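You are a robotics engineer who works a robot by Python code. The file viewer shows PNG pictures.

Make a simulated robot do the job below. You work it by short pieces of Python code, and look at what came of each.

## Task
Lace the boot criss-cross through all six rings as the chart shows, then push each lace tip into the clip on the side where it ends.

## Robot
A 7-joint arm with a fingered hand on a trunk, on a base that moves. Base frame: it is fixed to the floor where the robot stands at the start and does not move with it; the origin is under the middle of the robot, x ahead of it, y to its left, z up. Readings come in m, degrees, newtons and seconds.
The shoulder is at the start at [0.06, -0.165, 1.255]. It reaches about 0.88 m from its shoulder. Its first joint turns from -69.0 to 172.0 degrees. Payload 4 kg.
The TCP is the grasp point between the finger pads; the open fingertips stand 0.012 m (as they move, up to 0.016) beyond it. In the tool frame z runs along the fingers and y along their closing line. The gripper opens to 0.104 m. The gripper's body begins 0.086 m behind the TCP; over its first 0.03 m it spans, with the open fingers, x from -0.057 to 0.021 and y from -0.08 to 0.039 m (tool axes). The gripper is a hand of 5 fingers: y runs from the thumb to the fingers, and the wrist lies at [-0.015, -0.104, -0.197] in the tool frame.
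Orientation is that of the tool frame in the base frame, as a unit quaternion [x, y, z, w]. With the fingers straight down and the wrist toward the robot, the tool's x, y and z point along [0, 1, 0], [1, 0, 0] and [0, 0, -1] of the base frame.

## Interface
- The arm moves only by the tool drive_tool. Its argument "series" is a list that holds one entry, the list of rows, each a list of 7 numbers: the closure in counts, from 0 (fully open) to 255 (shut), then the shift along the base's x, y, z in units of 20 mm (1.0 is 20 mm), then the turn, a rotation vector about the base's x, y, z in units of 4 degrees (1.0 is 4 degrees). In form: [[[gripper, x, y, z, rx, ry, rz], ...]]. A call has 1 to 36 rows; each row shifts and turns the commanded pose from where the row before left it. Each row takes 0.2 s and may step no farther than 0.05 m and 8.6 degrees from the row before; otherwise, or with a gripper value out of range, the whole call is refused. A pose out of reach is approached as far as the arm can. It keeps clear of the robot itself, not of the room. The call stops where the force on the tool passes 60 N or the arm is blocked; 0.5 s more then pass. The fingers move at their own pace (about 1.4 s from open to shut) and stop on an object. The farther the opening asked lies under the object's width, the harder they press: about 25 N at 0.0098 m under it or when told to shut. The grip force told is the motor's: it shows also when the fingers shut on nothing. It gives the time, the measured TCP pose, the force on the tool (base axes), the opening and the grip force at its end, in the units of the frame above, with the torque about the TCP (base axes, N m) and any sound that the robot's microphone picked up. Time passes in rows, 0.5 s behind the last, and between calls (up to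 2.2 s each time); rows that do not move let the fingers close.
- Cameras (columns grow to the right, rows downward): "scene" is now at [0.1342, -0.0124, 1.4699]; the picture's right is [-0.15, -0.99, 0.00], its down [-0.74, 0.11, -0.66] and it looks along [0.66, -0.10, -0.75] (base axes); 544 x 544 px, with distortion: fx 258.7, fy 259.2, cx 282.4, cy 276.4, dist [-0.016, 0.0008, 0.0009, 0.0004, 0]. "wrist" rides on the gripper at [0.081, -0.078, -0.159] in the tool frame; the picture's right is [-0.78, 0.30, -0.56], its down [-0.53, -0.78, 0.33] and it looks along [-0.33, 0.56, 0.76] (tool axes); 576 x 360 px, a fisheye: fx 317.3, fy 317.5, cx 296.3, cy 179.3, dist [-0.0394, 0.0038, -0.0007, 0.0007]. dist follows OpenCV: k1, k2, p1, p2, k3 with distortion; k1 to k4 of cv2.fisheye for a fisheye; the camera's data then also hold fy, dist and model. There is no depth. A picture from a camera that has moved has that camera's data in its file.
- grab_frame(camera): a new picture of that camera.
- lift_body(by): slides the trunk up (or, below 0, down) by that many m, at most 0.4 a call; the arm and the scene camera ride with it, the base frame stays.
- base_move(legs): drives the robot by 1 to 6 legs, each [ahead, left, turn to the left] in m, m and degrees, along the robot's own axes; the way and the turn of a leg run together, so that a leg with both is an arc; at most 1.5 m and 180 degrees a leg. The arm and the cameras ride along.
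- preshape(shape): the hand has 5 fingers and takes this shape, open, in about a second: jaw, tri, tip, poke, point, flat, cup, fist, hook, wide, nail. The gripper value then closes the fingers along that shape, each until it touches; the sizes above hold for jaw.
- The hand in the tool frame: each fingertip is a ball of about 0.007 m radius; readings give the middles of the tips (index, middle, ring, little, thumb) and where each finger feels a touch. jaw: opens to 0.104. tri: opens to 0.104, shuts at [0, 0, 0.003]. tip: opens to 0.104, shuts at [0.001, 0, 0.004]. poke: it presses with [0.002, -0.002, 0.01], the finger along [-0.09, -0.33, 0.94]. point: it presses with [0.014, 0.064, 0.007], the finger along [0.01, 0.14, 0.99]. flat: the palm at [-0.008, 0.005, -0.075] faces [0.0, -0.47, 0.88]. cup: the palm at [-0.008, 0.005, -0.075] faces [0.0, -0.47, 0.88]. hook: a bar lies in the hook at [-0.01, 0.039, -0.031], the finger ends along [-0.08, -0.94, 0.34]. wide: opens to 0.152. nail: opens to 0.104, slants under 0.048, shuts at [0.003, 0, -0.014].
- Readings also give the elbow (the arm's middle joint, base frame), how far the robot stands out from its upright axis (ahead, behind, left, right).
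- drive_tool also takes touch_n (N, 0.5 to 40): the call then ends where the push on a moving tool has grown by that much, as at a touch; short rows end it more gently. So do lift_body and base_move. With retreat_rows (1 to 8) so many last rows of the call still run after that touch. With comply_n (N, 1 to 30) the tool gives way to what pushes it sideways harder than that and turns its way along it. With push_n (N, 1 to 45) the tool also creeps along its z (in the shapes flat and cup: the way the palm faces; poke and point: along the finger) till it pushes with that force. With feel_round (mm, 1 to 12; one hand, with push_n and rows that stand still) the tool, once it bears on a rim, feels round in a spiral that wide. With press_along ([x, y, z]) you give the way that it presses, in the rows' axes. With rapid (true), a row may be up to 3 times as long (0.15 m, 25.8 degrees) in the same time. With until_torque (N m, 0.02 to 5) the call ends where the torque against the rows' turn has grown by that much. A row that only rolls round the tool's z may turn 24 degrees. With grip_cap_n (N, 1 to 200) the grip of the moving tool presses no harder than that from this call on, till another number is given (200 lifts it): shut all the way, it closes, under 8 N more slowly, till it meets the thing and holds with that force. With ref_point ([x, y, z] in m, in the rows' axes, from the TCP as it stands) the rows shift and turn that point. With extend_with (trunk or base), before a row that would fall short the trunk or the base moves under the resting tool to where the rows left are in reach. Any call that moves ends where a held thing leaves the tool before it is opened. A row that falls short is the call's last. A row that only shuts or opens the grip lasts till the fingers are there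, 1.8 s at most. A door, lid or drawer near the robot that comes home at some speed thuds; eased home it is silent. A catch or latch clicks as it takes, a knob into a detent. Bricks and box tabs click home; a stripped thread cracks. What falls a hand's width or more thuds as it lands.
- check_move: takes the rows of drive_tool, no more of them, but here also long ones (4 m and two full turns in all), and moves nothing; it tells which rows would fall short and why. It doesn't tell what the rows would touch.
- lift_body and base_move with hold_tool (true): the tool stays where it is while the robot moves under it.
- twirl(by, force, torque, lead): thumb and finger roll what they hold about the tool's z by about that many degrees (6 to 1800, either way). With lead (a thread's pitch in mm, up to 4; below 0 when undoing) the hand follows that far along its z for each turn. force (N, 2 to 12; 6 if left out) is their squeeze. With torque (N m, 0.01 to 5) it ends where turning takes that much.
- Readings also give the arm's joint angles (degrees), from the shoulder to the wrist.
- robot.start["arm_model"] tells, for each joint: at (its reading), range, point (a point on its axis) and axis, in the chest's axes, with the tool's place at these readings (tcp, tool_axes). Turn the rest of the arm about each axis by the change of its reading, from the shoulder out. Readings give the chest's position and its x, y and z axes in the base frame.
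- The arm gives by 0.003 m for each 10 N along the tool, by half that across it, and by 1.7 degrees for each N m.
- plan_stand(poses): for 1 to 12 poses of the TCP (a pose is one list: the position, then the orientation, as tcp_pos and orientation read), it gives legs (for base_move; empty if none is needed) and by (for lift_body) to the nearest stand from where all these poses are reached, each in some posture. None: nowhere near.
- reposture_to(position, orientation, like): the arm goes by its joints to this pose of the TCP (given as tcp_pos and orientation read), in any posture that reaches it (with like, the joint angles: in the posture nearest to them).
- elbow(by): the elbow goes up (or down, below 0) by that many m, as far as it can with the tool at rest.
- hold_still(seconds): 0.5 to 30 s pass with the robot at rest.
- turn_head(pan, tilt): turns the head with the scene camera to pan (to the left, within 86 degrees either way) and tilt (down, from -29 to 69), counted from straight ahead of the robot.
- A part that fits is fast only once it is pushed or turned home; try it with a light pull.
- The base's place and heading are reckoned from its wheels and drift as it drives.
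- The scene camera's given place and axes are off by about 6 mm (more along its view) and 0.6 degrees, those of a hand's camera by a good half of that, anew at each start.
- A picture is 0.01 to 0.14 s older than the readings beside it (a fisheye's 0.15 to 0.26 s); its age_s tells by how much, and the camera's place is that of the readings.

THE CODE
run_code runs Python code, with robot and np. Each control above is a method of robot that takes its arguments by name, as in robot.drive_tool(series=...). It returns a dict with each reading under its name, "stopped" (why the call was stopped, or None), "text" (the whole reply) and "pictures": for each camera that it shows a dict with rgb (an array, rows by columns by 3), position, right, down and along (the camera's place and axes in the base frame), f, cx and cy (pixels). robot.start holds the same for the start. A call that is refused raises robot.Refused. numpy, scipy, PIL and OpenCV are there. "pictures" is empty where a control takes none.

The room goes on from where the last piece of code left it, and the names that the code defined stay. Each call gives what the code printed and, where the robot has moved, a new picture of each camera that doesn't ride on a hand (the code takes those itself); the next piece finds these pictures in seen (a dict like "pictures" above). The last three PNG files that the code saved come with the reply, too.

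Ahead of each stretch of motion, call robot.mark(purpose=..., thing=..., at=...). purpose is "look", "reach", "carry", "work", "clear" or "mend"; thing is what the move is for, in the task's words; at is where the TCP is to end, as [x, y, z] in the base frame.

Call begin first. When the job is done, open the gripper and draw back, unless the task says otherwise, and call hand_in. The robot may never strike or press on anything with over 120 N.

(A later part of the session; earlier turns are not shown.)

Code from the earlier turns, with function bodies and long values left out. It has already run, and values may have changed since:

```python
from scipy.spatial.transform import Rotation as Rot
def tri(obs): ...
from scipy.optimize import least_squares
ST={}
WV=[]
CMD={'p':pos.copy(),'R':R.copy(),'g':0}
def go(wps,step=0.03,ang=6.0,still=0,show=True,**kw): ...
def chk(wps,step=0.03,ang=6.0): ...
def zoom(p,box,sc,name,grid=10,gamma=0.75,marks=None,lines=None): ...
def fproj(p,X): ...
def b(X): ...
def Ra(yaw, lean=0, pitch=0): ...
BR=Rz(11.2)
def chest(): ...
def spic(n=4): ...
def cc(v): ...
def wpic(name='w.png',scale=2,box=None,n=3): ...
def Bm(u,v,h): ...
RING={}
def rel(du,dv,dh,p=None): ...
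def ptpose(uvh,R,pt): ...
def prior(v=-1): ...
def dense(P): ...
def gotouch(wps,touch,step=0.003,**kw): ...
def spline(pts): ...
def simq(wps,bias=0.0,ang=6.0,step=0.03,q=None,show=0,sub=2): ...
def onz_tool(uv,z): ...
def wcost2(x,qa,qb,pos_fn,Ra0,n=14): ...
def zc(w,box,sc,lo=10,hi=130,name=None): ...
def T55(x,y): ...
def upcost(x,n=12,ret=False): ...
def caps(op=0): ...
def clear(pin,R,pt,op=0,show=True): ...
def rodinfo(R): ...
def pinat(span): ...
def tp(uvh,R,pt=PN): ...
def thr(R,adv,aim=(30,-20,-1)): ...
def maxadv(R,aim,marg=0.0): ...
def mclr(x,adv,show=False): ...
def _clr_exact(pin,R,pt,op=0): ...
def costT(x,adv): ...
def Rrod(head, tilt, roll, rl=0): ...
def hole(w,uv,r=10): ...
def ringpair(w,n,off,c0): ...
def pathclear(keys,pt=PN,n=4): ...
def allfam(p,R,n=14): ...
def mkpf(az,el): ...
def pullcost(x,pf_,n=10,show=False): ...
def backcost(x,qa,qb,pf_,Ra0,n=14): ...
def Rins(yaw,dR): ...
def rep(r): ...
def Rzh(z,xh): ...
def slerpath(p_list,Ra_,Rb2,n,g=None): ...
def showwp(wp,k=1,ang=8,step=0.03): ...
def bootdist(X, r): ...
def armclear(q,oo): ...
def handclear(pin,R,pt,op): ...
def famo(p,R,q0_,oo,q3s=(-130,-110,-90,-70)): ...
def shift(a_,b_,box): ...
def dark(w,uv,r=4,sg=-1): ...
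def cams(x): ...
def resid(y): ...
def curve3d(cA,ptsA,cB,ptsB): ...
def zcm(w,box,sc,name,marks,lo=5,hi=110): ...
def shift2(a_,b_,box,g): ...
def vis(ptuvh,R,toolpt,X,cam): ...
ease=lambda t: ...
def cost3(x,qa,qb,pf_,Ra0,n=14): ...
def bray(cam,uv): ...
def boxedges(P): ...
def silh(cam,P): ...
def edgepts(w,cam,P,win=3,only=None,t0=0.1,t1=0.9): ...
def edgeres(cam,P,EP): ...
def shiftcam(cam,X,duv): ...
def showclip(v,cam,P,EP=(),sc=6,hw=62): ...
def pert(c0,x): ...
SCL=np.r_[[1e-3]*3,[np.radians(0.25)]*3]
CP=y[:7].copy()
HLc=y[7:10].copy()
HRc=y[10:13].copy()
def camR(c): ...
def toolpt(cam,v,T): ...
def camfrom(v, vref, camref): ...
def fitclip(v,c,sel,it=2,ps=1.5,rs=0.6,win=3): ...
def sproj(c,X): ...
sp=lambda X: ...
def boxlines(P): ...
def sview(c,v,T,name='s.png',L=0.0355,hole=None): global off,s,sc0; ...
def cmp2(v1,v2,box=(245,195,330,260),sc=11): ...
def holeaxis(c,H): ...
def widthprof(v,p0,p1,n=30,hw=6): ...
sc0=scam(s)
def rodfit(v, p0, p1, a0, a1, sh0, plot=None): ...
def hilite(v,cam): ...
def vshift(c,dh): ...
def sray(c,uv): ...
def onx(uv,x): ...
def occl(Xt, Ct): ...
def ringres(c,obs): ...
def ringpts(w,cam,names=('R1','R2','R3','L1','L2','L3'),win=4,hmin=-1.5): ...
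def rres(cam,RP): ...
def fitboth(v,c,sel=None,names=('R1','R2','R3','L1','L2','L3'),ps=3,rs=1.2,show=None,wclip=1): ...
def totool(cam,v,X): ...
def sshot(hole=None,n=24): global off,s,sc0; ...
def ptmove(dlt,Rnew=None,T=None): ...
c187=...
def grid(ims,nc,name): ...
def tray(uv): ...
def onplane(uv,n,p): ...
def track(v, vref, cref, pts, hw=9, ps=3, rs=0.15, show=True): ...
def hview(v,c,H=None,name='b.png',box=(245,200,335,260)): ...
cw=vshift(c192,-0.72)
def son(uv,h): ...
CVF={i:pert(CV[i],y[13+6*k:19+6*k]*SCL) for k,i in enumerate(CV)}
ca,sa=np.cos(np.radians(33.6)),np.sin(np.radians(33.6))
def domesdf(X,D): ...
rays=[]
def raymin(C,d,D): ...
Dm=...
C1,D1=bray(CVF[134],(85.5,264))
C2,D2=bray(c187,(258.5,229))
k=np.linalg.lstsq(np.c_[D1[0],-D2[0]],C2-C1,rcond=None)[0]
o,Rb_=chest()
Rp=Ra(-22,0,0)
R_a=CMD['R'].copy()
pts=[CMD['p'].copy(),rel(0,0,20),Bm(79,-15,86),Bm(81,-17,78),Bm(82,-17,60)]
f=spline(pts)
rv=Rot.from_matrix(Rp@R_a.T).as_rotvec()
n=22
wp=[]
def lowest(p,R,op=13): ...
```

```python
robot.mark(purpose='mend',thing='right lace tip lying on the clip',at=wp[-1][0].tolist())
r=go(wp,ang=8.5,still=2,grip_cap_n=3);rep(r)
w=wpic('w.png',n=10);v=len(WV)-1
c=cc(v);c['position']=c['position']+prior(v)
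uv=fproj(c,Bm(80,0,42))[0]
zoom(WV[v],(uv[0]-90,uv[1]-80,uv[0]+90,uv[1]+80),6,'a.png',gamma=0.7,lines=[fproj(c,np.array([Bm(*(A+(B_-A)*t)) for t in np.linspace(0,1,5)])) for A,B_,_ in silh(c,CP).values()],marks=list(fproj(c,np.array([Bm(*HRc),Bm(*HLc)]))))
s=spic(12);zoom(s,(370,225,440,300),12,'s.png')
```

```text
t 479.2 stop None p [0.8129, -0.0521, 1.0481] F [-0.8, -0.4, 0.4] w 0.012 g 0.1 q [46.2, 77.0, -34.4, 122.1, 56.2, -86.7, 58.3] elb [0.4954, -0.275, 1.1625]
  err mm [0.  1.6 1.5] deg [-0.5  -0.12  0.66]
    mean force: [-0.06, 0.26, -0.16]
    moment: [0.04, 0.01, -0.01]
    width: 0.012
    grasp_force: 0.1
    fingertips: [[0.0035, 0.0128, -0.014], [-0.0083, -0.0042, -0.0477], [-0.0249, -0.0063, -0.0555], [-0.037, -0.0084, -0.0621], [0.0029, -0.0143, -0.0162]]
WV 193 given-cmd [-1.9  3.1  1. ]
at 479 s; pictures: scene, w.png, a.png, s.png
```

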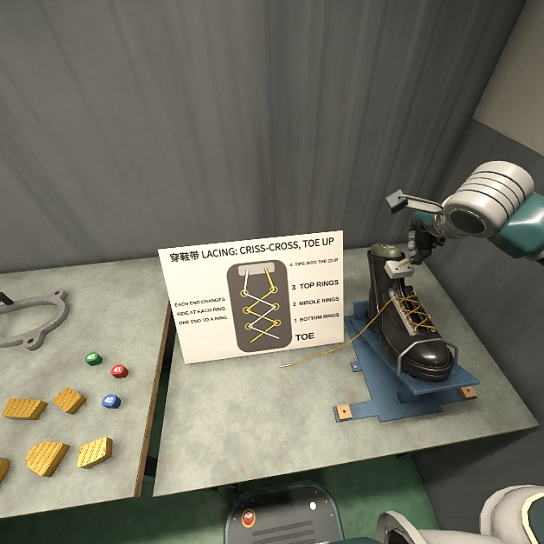

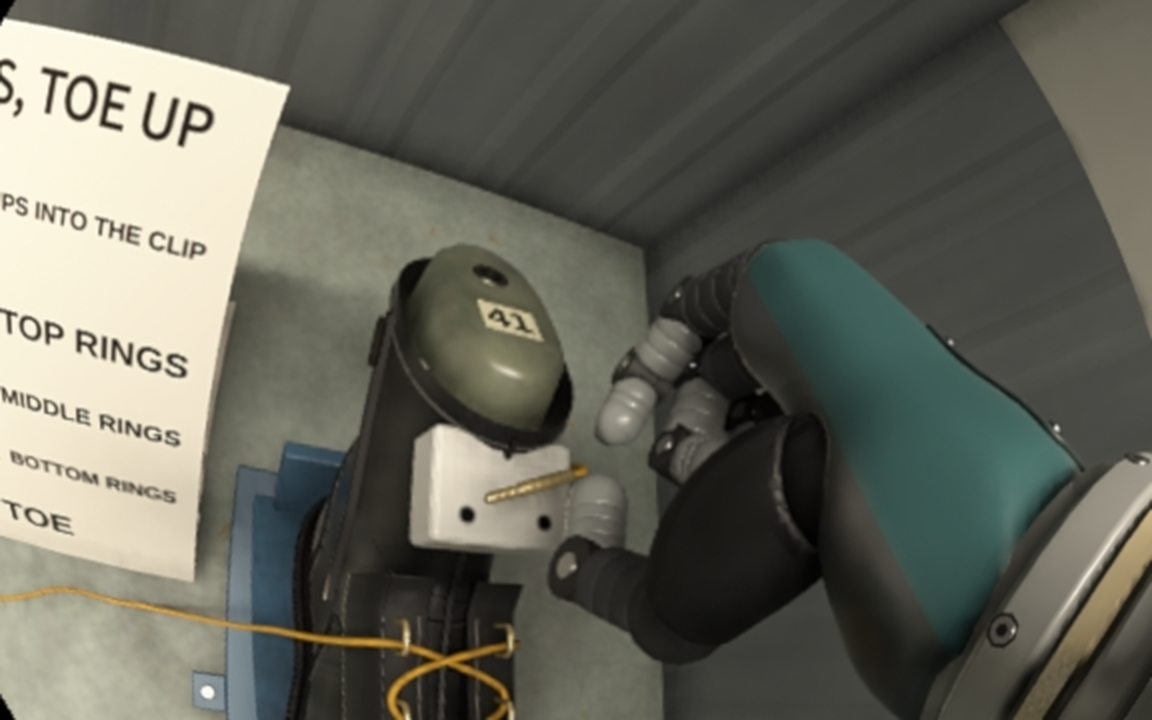

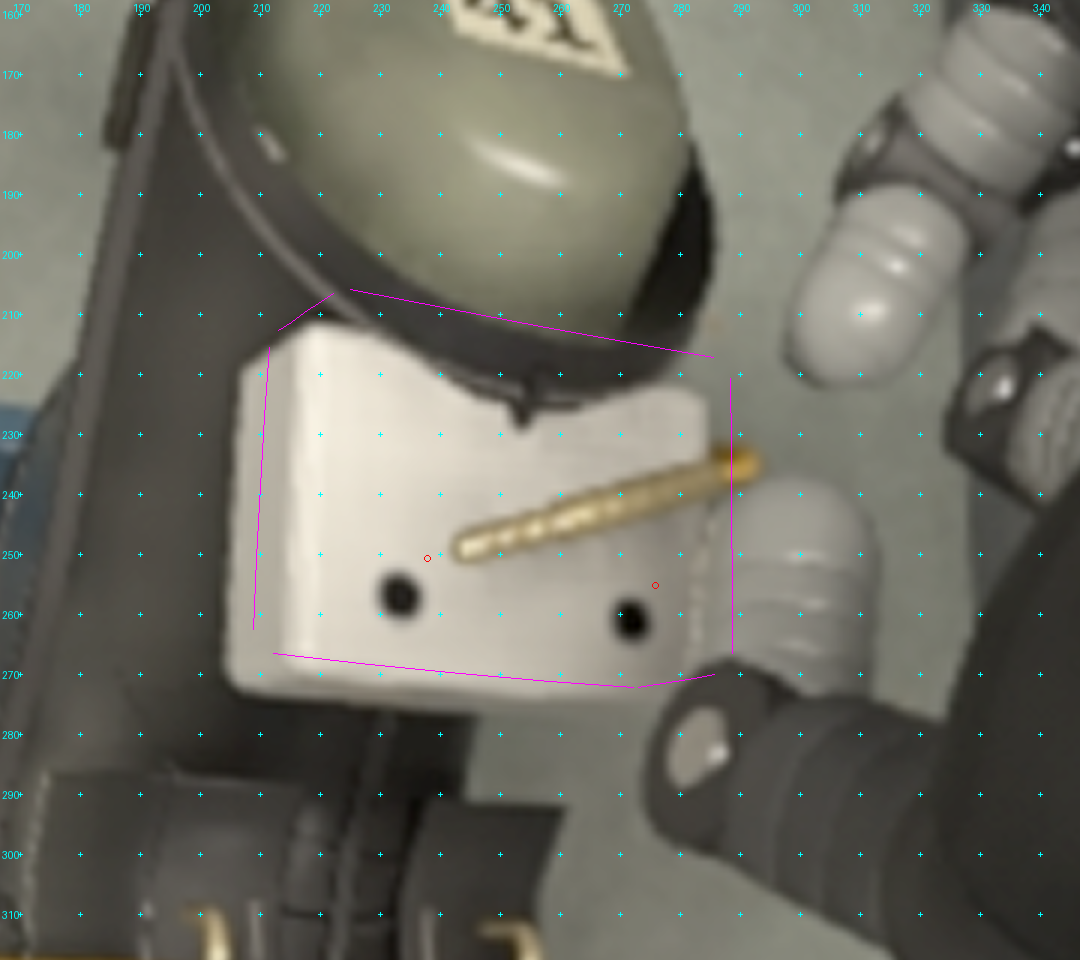

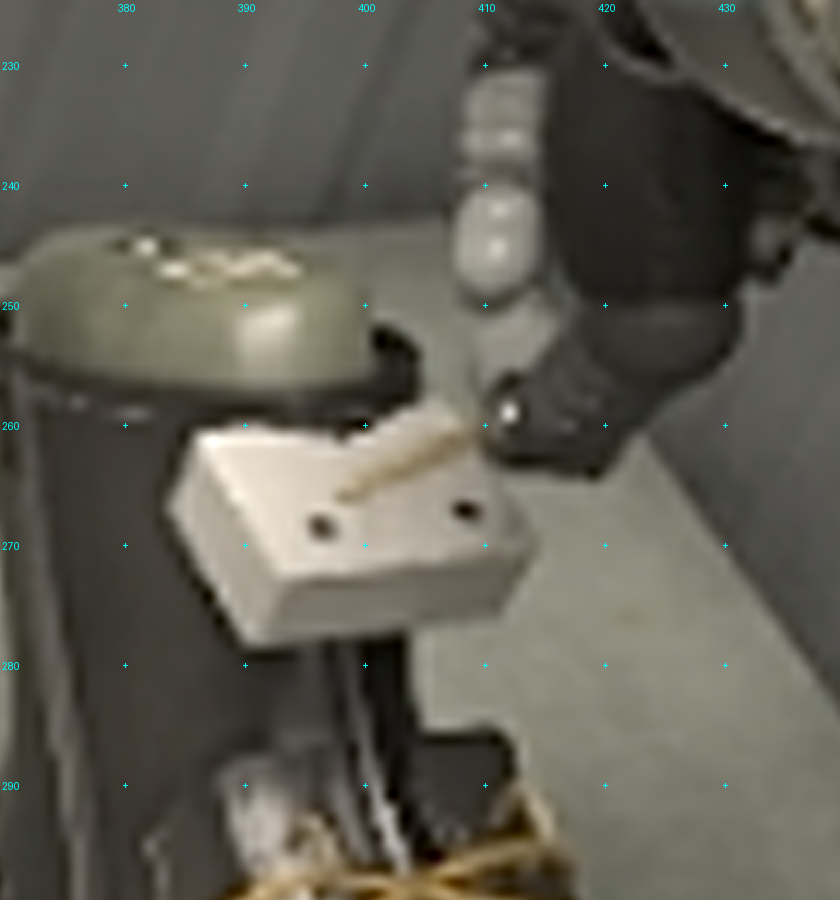

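```python
def holepx(w,uv,r_=6):
    g_=w['rgb'].astype(float).mean(2);u0,v0=np.round(uv).astype(int);sl=np.s_[v0-r_:v0+r_+1,u0-r_:u0+r_+1];sub=g_[sl];yy,xx=np.mgrid[sl];bg=np.percentile(sub,75);wg=np.clip((bg-sub)/(bg-sub.min())-0.3,0,0.4)
    return np.array([(wg*xx).sum(),(wg*yy).sum()])/wg.sum()
def fitpts(c,pairs,ps=3,rs=0.3,ro=None):
    X=np.array([p for p,_ in pairs]);U=np.array([u for _,u in pairs],float)
    x=least_squares(lambda x:np.r_[(fproj(pert(c,x*SCL),X)-U).ravel()/0.3,(ringres(pert(c,x*SCL),ro)/0.7 if ro else []),x[:3]/ps,x[3:]*0.25/rs],np.zeros(6),loss='soft_l1').x;c1=pert(c,x*SCL)
    print('dx',np.round(x[:3]@BR,2),'rot',np.round(x[3:]@BR*0.25,2),'res',np.round((fproj(c1,X)-U).ravel(),1),np.round(ringres(c1,ro),1) if ro else '');return c1
hl,hr=holepx(WV[193],(233,257)),holepx(WV[193],(272,261));print(hl,hr)
c193=fitpts(c,[(Bm(*HLc),hl),(Bm(*HRc),hr)])
zoom(WV[193],(170,290,290,360),9,'a.png',gamma=0.7,lines=[fproj(c193,dense(RING[n])) for n in ('L3','R3','L2','R2')])
def onhb(c,uv,h): C,D=bray(c,uv);return C+D[0]*(h-C[2])/D[0][2]
print(onhb(c193,(241.8,249.5),43.5),onhb(c193,(286,236),44),onhb(c193,(293,235),44))
print('tcp',b(toolpt(c193,193,np.zeros(3))),'cmd',b(CMD['p']))
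sshot();print(son((397.3,266.2),43.5),son((408,261.3),44))
```

```text
[233.2409 256.9511] [271.9193 261.0578]
dx [ 4.11 -2.62  0.63] rot [ 0.01  0.   -0.  ] res [ 0. -0. -0. -0.] 
[75.5417  8.5312 43.5   ] [ 88.1894 -23.5498  44.    ] [ 89.5786 -29.2398  44.    ]
tcp [ 83.0943 -17.3226  61.6615] cmd [ 82. -17.  60.]
off [-0.1188 -0.6856]
[74.7869 10.4722 43.5   ] [ 85.0602 -18.8012  44.    ]
at 479 s; pictures: a.png
```

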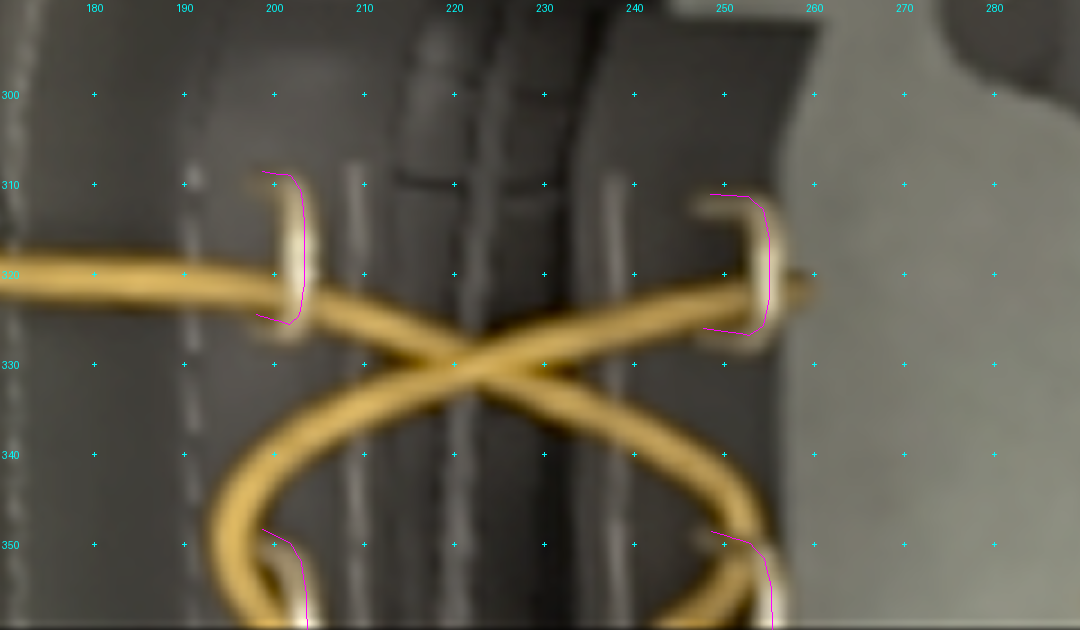

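```python
for uv in [(283,181),(279,165),(207,165),(215,186),(235,205),(255,214),(232,123),(260,131),(208,145)]:
    C,D=bray(c193,uv);rays.append((C,D[0]))
Dm=least_squares(lambda D:np.r_[[raymin(C,d,D) for C,d in rays],(D[4]-8)/4],Dm,loss='soft_l1').x;print(Dm)
DEL=c193['position']-cc(193)['position']
Rp=Ra(-18,0,0);PP=np.array([0.001,-0.001,-0.0085])
def domeclear(p,R,op=11): return min((round(float(domesdf(b(p+DEL+R@c/1000),Dm)[0]-r_),1),n_) for n_,c,r_ in caps(op))
p1=ptpose((87.0,-20.3,44),Rp,PP)[0];print(b(p1),domeclear(p1,Rp));R2_=Ra(-8,0,0);p2=ptpose((75,-21,44),R2_,PP)[0];print(domeclear(p2,R2_))
```

```text
[154.1227  33.8981  48.4342  27.2505  10.7613]
[ 86.5327 -21.2006  33.8095] (1.6, 'index0')
(2.5, 'index0')
at 479 s; pictures: none, as the robot has not moved
```

```python
robot.mark(purpose='reach',thing='right lace tip lying on the clip',at=p1.tolist())
r=go([(rel(0,0,9,p1),Rp,None)],step=0.006,still=2)
w=wpic(None,n=8);v=len(WV)-1
def fitholes(v,vref,cref,use=('L','R')):
    c=camfrom(v,vref,cref);prs=[]
    for k in use:
        X=Bm(*(HLc if k=='L' else HRc));prs.append((X,holepx(WV[v],holepx(WV[v],fproj(c,X)[0]))))
    return fitpts(c,prs,ps=1.5,rs=0.15)
c194=fitholes(v,193,c193,('L',))
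print('PP',b(toolpt(c194,v,PP)))
def tview(v,c,name='a.png',box=(220,185,330,290),sc=9):
    zoom(WV[v],box,sc,name,gamma=0.7,marks=list(fproj(c,np.array([Bm(*HRc),Bm(*HLc),Bm(75.5,8.5,43.5),Bm(88.5,-24.3,44),toolpt(c,v,PP)]))))
tview(v,c194)
```

```text
t 480.5 stop None p [0.817, -0.0538, 1.0308] F [0.6, 0.5, -0.9] w 0.012 g 0.0 q [43.4, 78.5, -35.1, 120.6, 56.8, -80.5, 54.5] elb [0.4906, -0.2768, 1.1627]
  err mm [-1.2  3.1  1.4] deg [-0.31  0.18  0.64]
WV 194 given-cmd [-0.8  2.8  0.6]
dx [ 0.25  0.88 -0.28] rot [-0.  0. -0.] res [-0. -0.] 
PP [ 87.2605 -19.3551  52.6858]
at 481 s; pictures: scene, a.png
```

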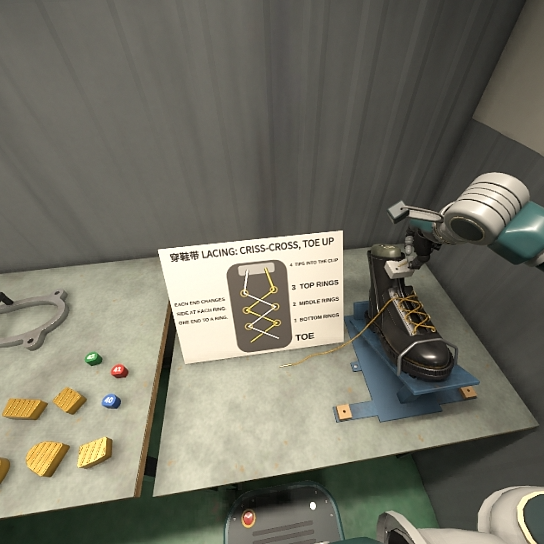

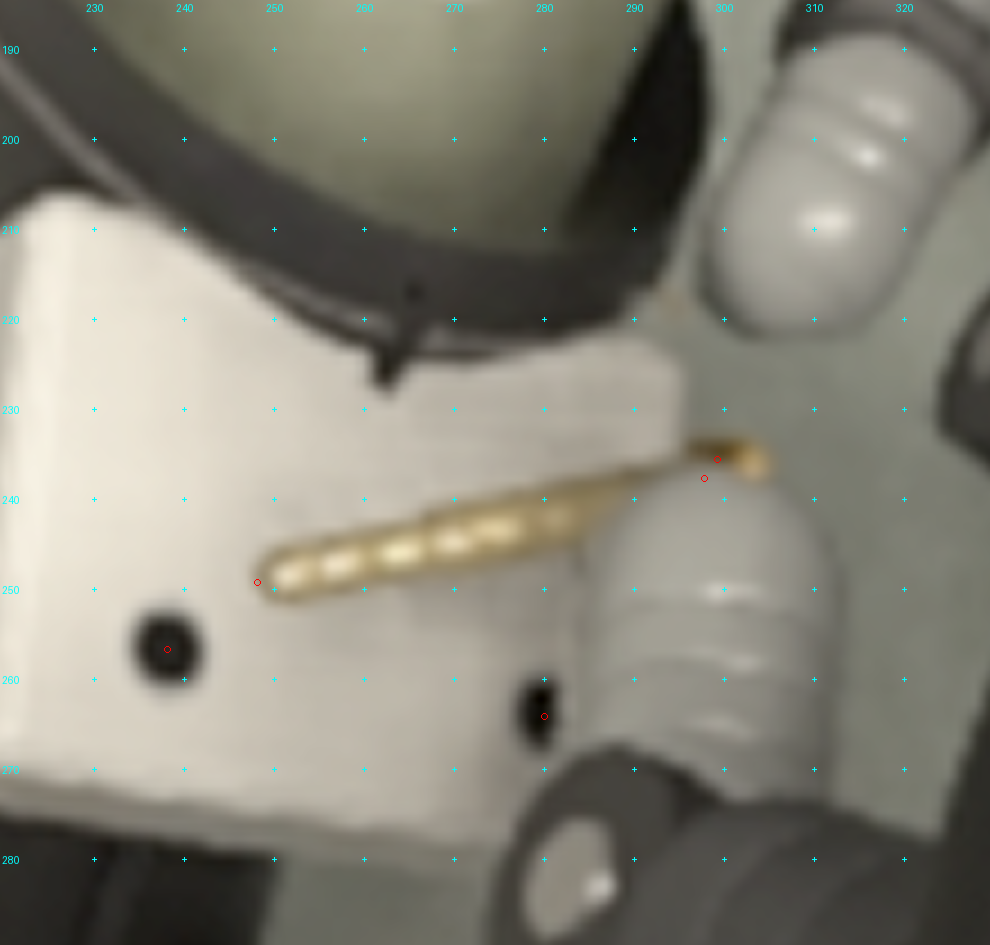

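```python
r=gotouch([(rel(-0.3,-1.2,-3),None,None),(rel(-0.3,-1.2,-11),None,None)],2.5,step=0.002);rep(r)
w=wpic(None,n=8);v=len(WV)-1
c195=fitholes(v,194,c194,('L',))
print('PP',b(toolpt(c195,v,PP)),'cmd',b(CMD['p']))
tview(v,c195)
```

```text
t 482.0 stop None p [0.8183, -0.0537, 1.0206] F [0.2, -0.5, 0.2] w 0.012 g 0.1 q [42.0, 78.9, -35.6, 120.5, 55.9, -78.7, 55.0] elb [0.4894, -0.2776, 1.1647]
    moment: [0.0, -0.02, -0.03]
    width: 0.012
    grasp_force: 0.1
    fingertips: [[0.0035, 0.0128, -0.014], [-0.0083, -0.0042, -0.0477], [-0.0249, -0.0063, -0.0555], [-0.037, -0.0084, -0.0621], [0.0029, -0.0143, -0.0162]]
WV 195 given-cmd [-0.4  3.2  2.4]
dx [ 0.26 -1.6   0.62] rot [ 0.  0. -0.] res [ 0. -0.] 
PP [ 87.2178 -22.1551  42.3034] cmd [ 86.2327 -22.4006  31.8095]
at 482 s; pictures: scene, a.png
```

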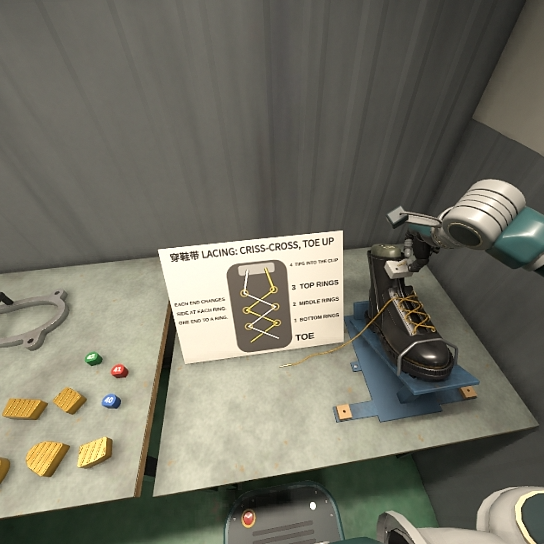

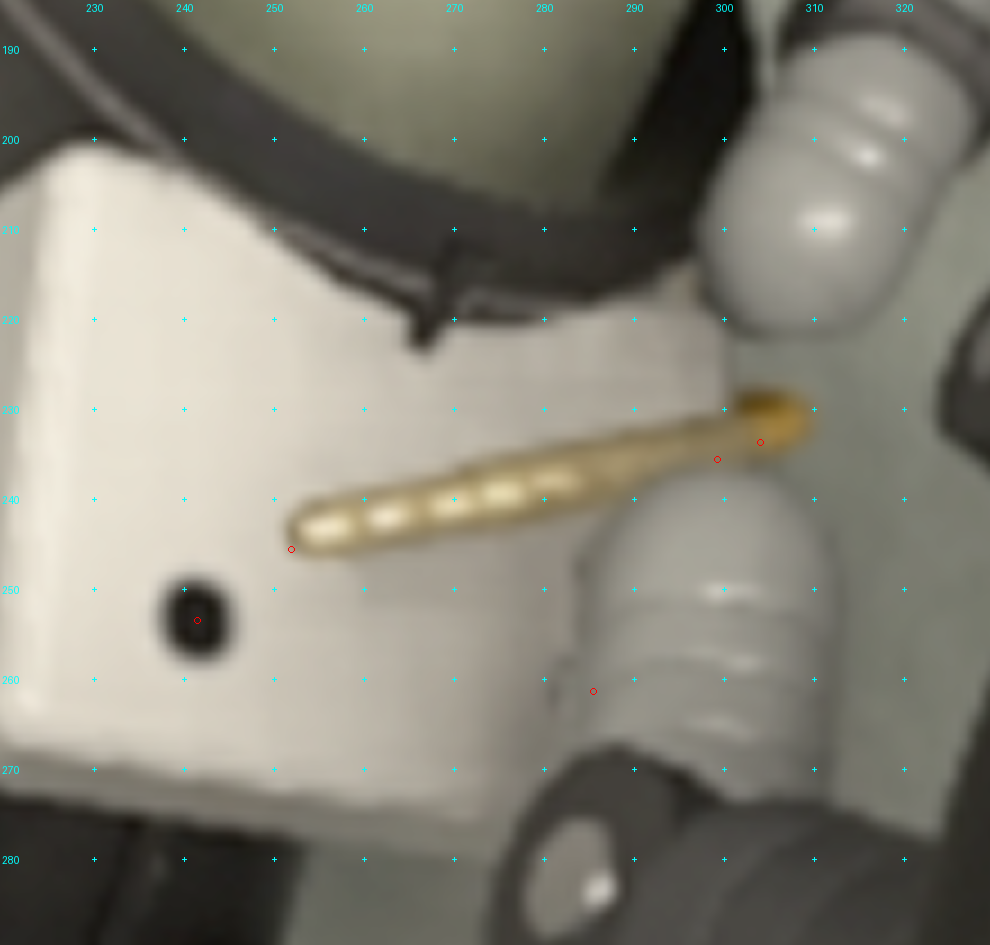

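```python
ro={'L3':{'b':(199.3,309.7),'t':(202.7,317),'a':(199.5,326.3)},'R3':{'b':(249,312.5),'t':(254.7,319),'a':(249.5,327.3)},'R2':{'b':(249,349.5),'t':(255.3,357)},'L2':{'t':(203.5,357.5),'b':(199.5,350.3)}}
c=cc(193);c['position']=c['position']+prior(193)
c193b=fitpts(c,[(Bm(*HLc),hl),(Bm(*HRc),hr)],ps=5,rs=0.3,ro=ro);print(b(toolpt(c193b,193,np.zeros(3))),b(toolpt(c193,193,np.zeros(3))))
print('meas tcp',[np.round(b(WV[i]['tcp']),1) for i in (193,194,195)])
c=camfrom(195,193,c193b);c['position']=c['position']+BR@np.array([0.5,-0.7,0.3])/1000
c195=fitpts(c,[(Bm(*HLc),holepx(WV[195],(241.5,253.3)))],ps=1.5,rs=0.15)
zoom(WV[195],(160,170,330,360),5,'a.png',gamma=0.7,lines=[fproj(c195,dense(RING[n])) for n in ('L3','R3')]+[fproj(c195,np.array([Bm(*(A+(B_-A)*t)) for t in np.linspace(0,1,5)])) for A,B_,_ in silh(c195,CP).values()])
print('PP',b(toolpt(c195,195,PP)))
sshot();zoom(s,(385,240,430,285),18,'s.png',marks=list(sp(np.array([toolpt(c195,195,np.array(t)) for t in np.array(ST['r']['fingertips'])[[0,4]]]))),lines=boxlines(CP))
```

```text
dx [ 4.5  -3.62 -1.24] rot [-0.12 -0.19 -0.02] res [-0.2  0.   0.1  0.1] [-0.2 -0.2  0.3 -0.6 -0.4  0.2  0.3 -0.   0.3 -0.1]
[ 83.3941 -18.2626  59.8472] [ 83.0943 -17.3226  61.6615]
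meas tcp [array([ 82.3, -15.5,  61.5]), array([ 86. , -17.9,  44.2]), array([ 87.3, -18.1,  34. ])]
dx [0.14 0.01 0.02] rot [ 0.  0. -0.] res [ 0. -0.] 
PP [ 87.6241 -23.0438  40.4869]
off [-0.163  -0.5331]
at 482 s; pictures: a.png, s.png
```

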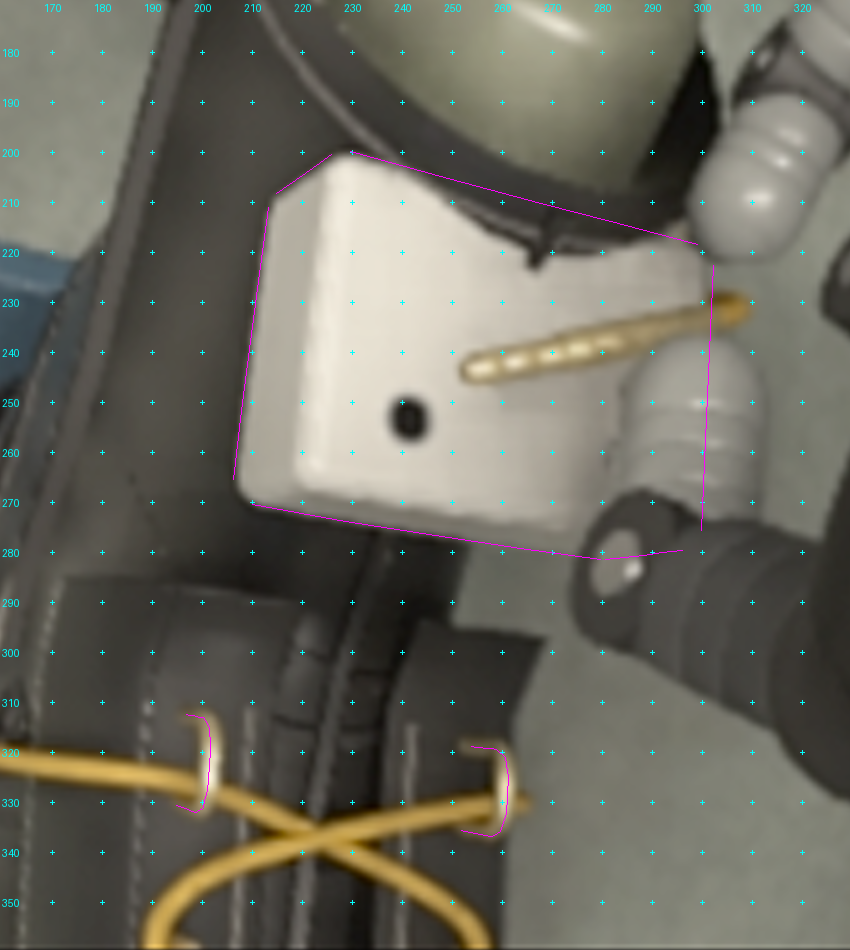

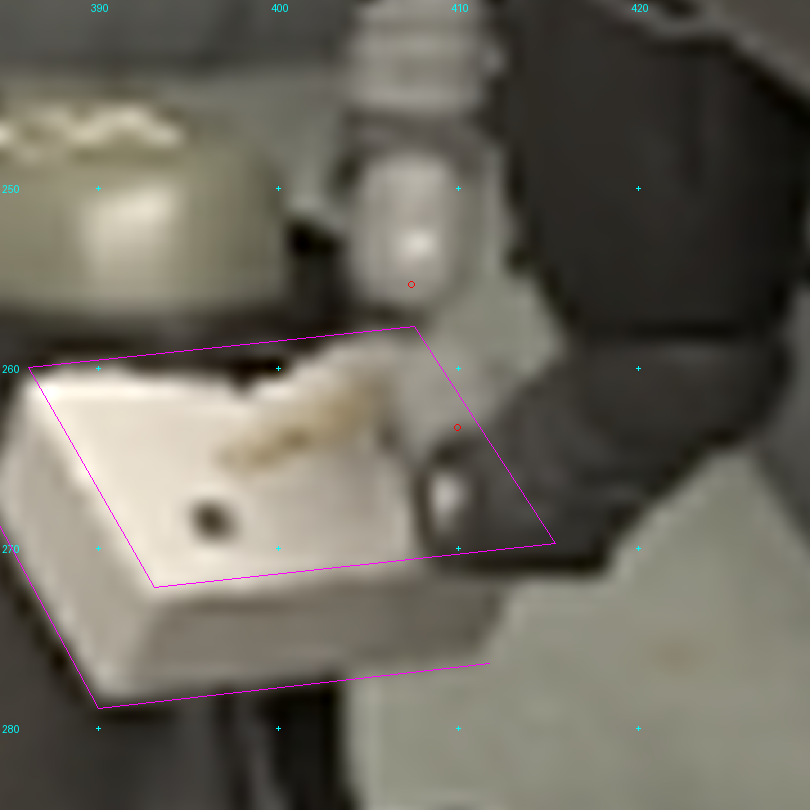

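```python
R2_=Ra(-8,0,0);p2=ptmove([-13,1.0,0.3],R2_,PP)
robot.mark(purpose='mend',thing='draw right lace tip clear of the collar',at=p2.tolist())
r=go([(p2,R2_,234)],step=0.0022,ang=2,still=3,touch_n=5);rep(r)
w=wpic(None,n=8);v=len(WV)-1
c196=fitholes(v,195,c195,('L',))
print('PP',b(toolpt(c196,v,PP)),'cmd',b(CMD['p']))
tview(v,c196)
```

```text
t 484.0 stop None p [0.8047, -0.0555, 1.02] F [-1.4, 0.7, 1.7] w 0.0088 g 0.2 q [38.8, 85.3, -35.4, 121.8, 62.3, -68.0, 46.3] elb [0.4609, -0.2897, 1.1917]
  err mm [-0.6  4.   1.3] deg [-0.24 -0.25  0.45]
    mean force: [-0.31, 0.36, 1.99]
    moment: [0.01, -0.06, -0.01]
    width: 0.0088
    grasp_force: 0.2
    fingertips: [[0.0036, 0.0116, -0.014], [-0.0083, -0.0042, -0.0477], [-0.0254, -0.0073, -0.0546], [-0.036, -0.0081, -0.0619], [0.002, -0.0126, -0.0151]]
    touch: [[0.0056, 0.0152, -0.0077], -, -, -, [0.0004, -0.0098, -0.0072]]
WV 196 given-cmd [-1.6  2.9  0.3]
dx [-0.6   2.03 -0.9 ] rot [-0. -0.  0.] res [-0.  0.] 
PP [ 73.9671 -20.0185  39.9207] cmd [ 73.4417 -21.27    32.1095]
at 484 s; pictures: scene, a.png
```

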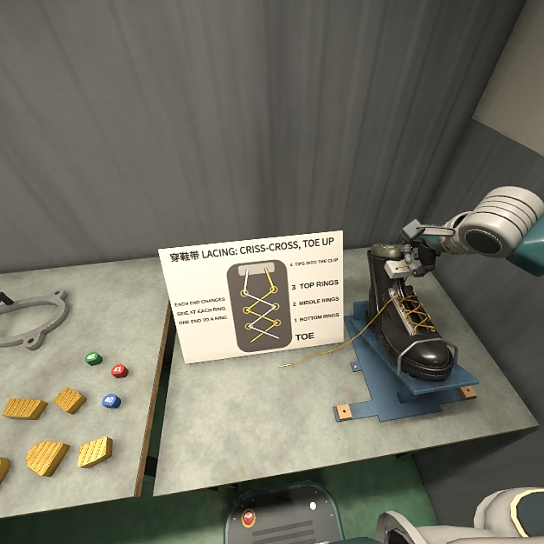

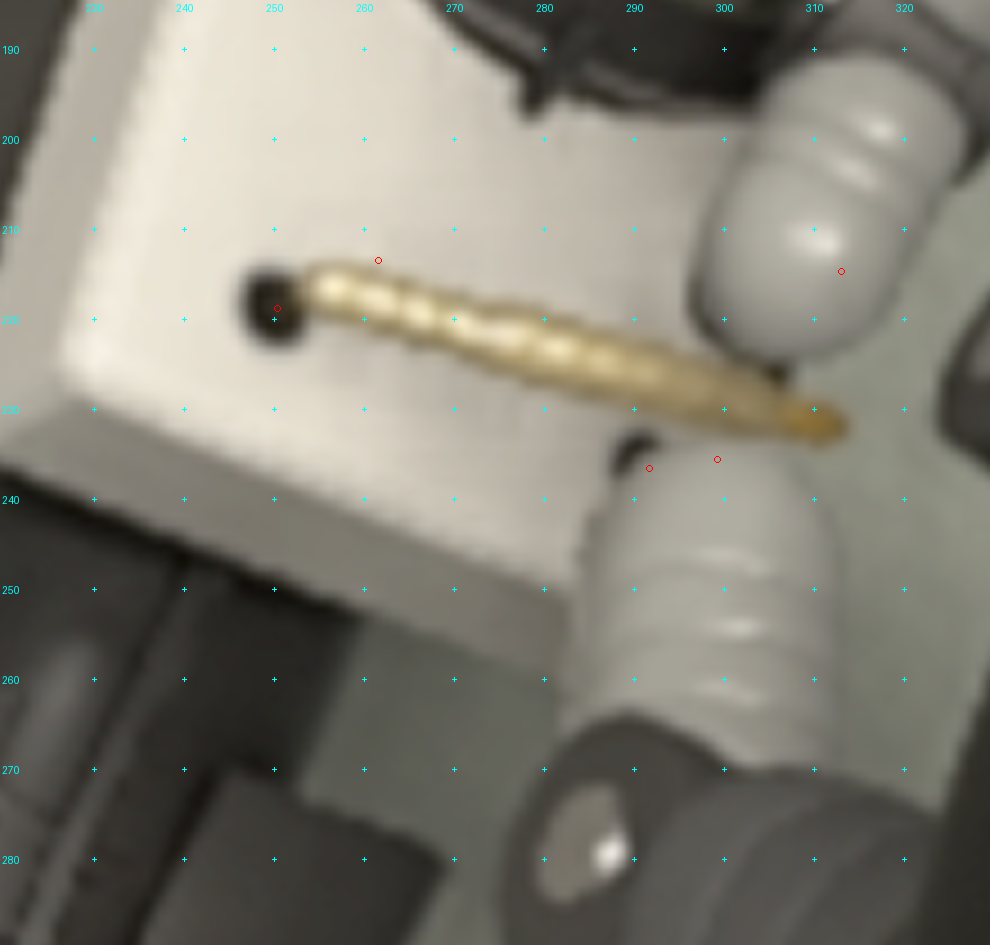

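```python
robot.mark(purpose='reach',thing='pinch right lace tip at its rear',at=CMD['p'].tolist())
r=go([(None,None,255)],still=3,grip_cap_n=3);rep(r)
w=wpic(None,n=12);v=len(WV)-1
c197=fitholes(v,196,c196,('L',))
print('PP',b(toolpt(c197,v,PP)))
tview(v,c197)
sshot();zoom(s,(385,240,430,285),18,'s.png')
```

```text
t 485.3 stop None p [0.8052, -0.0557, 1.0201] F [-1.1, 0.7, 2.1] w 0.0014 g 3.3 q [38.9, 85.2, -35.3, 121.7, 62.4, -68.1, 46.3] elb [0.4609, -0.2897, 1.1917]
  err mm [-0.1  3.8  1.4] deg [-0.16 -0.17  0.45]
    mean force: [0.37, 0.38, 2.99]
    moment: [0.0, 0.0, -0.03]
    width: 0.0014
    grasp_force: 3.3
    fingertips: [[0.0041, 0.007, -0.014], [-0.0081, -0.004, -0.0517], [-0.0252, -0.0075, -0.0603], [-0.0371, -0.0072, -0.0657], [0.0029, -0.0089, -0.0158]]
    touch: [[0.0022, 0.0039, -0.0076], -, -, -, [0.0009, -0.0025, -0.0084]]
WV 197 given-cmd [-1.   4.3  0. ]
dx [ 0.62 -0.25  0.34] rot [ 0.  0. -0.] res [ 0. -0.] 
PP [ 74.5962 -20.2829  40.2615]
off [-0.1125 -1.1734]
at 485 s; pictures: scene, a.png, s.png
```

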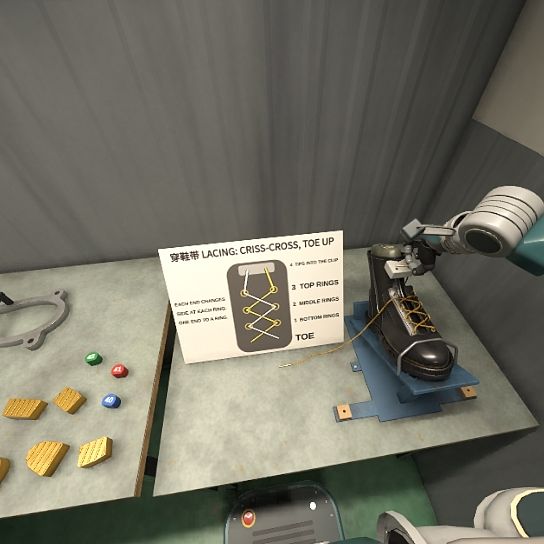

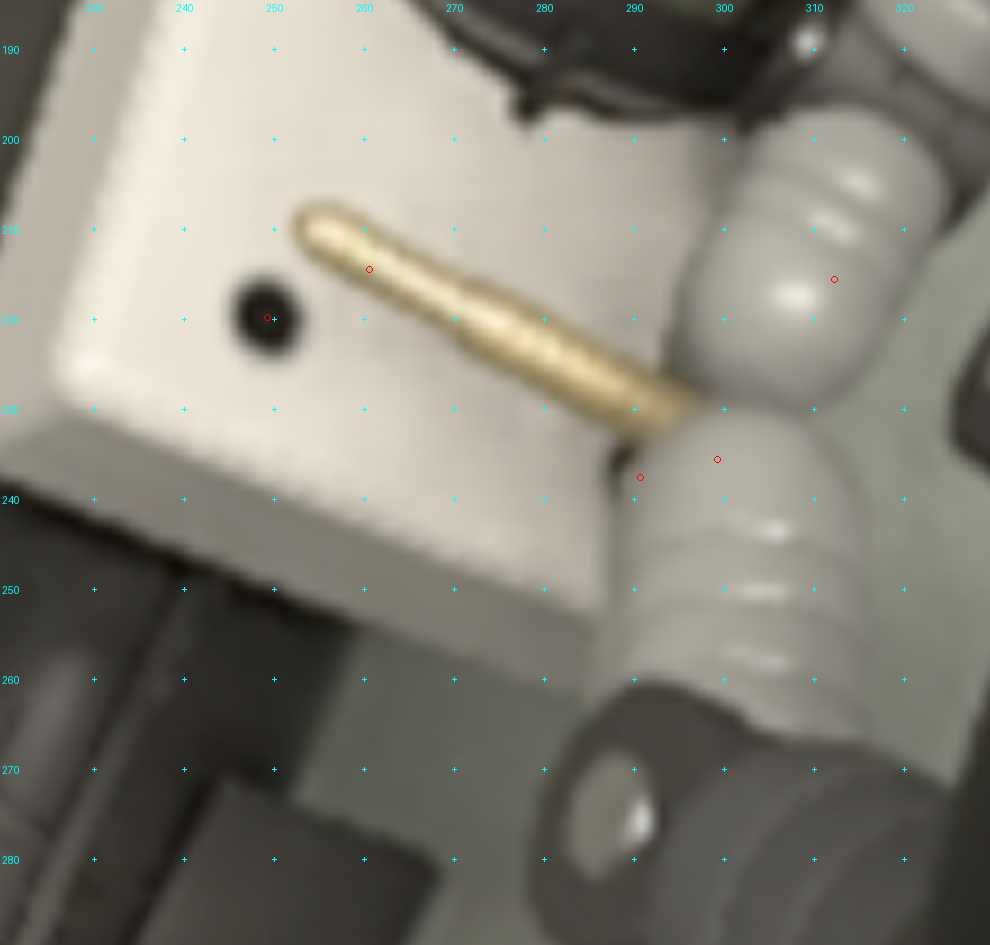

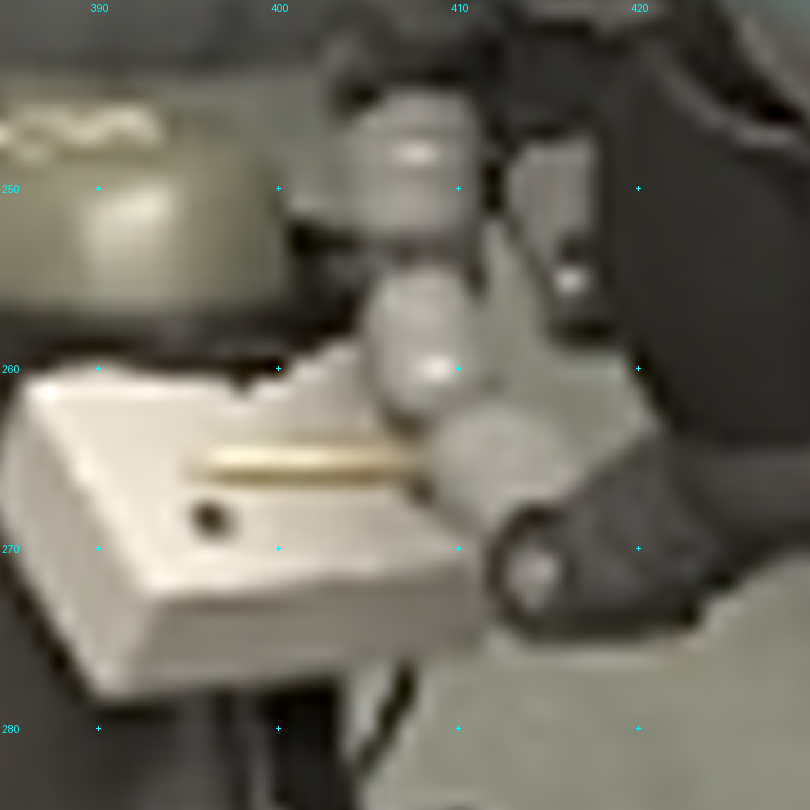

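```python
tgt=rel(-1,0,9)
robot.mark(purpose='carry',thing='right lace tip to the right clip hole',at=tgt.tolist())
r=go([(tgt,None,None)],step=0.002,still=3);rep(r)
w=wpic(None,n=12);v=len(WV)-1
c198=fitholes(v,197,c197,('L',))
print('PP',b(toolpt(c198,v,PP)))
tview(v,c198)
sshot();zoom(s,(385,240,430,285),18,'s.png')
```

```text
t 487.0 stop None p [0.8044, -0.0567, 1.029] F [-0.1, -0.4, -0.8] w 0.001 g 3.3 q [39.8, 85.5, -34.6, 121.9, 63.6, -69.3, 45.8] elb [0.4622, -0.2864, 1.1911]
  err mm [0.  3.  1.3] deg [-0.16 -0.17  0.45]
    mean force: [0.07, 0.0, 0.04]
    moment: [0.0, 0.01, -0.02]
    width: 0.001
    grasp_force: 3.3
    fingertips: [[0.0041, 0.007, -0.014], [-0.0085, -0.0037, -0.0535], [-0.0241, -0.006, -0.0612], [-0.0371, -0.0072, -0.0657], [0.0021, -0.0091, -0.0151]]
    touch: [[0.0, 0.0015, -0.0078], -, -, -, [-0.0004, -0.0031, -0.0082]]
WV 198 given-cmd [-0.7  3.7  1. ]
dx [-0.04 -0.42  0.14] rot [ 0. -0.  0.] res [0. 0.] 
PP [ 73.5607 -20.7021  49.399 ]
off [-0.1777 -0.552 ]
at 487 s; pictures: scene, a.png, s.png
```

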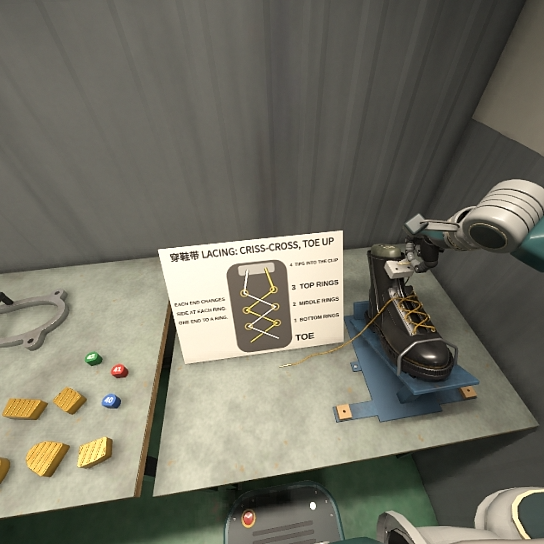

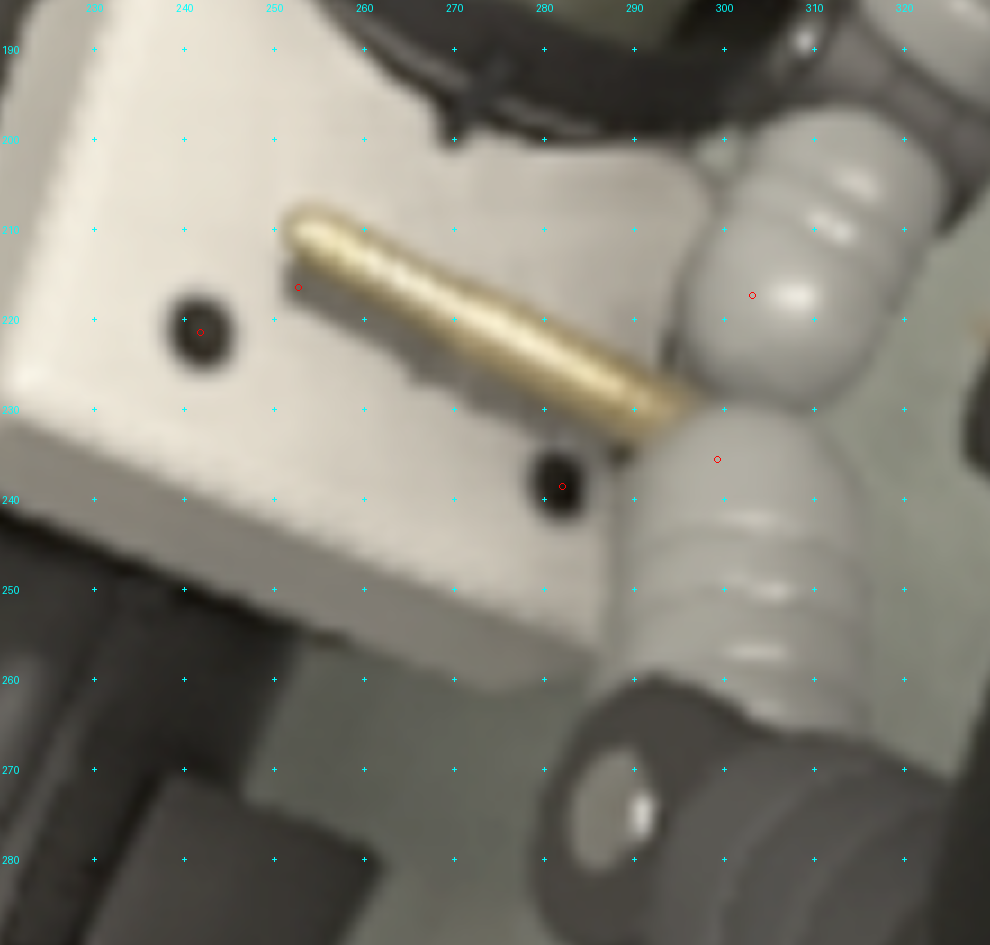

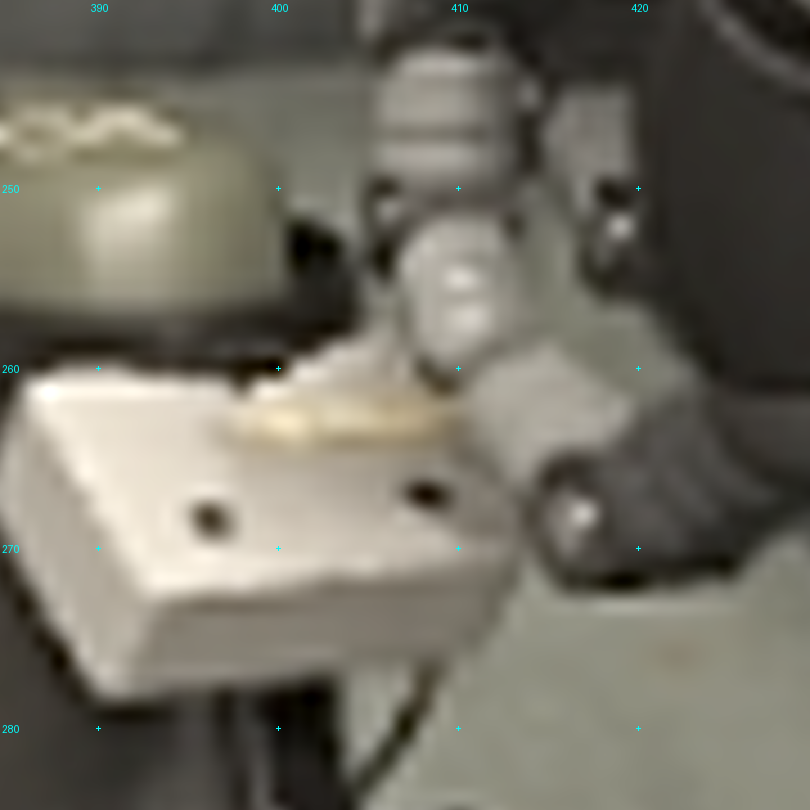

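```python
for i in (39,150,160,174,175,176,177,198):
    print(i,np.round(np.array(WV[i]['tips'])[[0,4]]*1000,1).tolist())
grid([zoom(WV[i],(245,190,330,275),9,None,gamma=g) for i,g in ((175,0.5),(198,0.9),(177,0.7),(197,0.9))],2,'a.png')
```

```text
39 [[4.6, 3.5, -13.6], [1.8, -8.8, -14.5]]
150 [[3.7, 3.1, -13.2], [3.5, -10.1, -15.0]]
160 [[3.1, 12.7, -14.2], [3.0, -13.9, -14.7]]
174 [[3.8, 5.9, -14.2], [2.1, -8.9, -15.0]]
175 [[3.8, 5.9, -14.2], [2.1, -8.9, -15.0]]
176 [[3.8, 5.9, -14.2], [2.1, -8.9, -15.0]]
177 [[3.8, 5.9, -14.2], [2.1, -8.9, -15.0]]
198 [[4.1, 7.0, -14.0], [2.1, -9.1, -15.1]]
at 487 s; pictures: a.png
```

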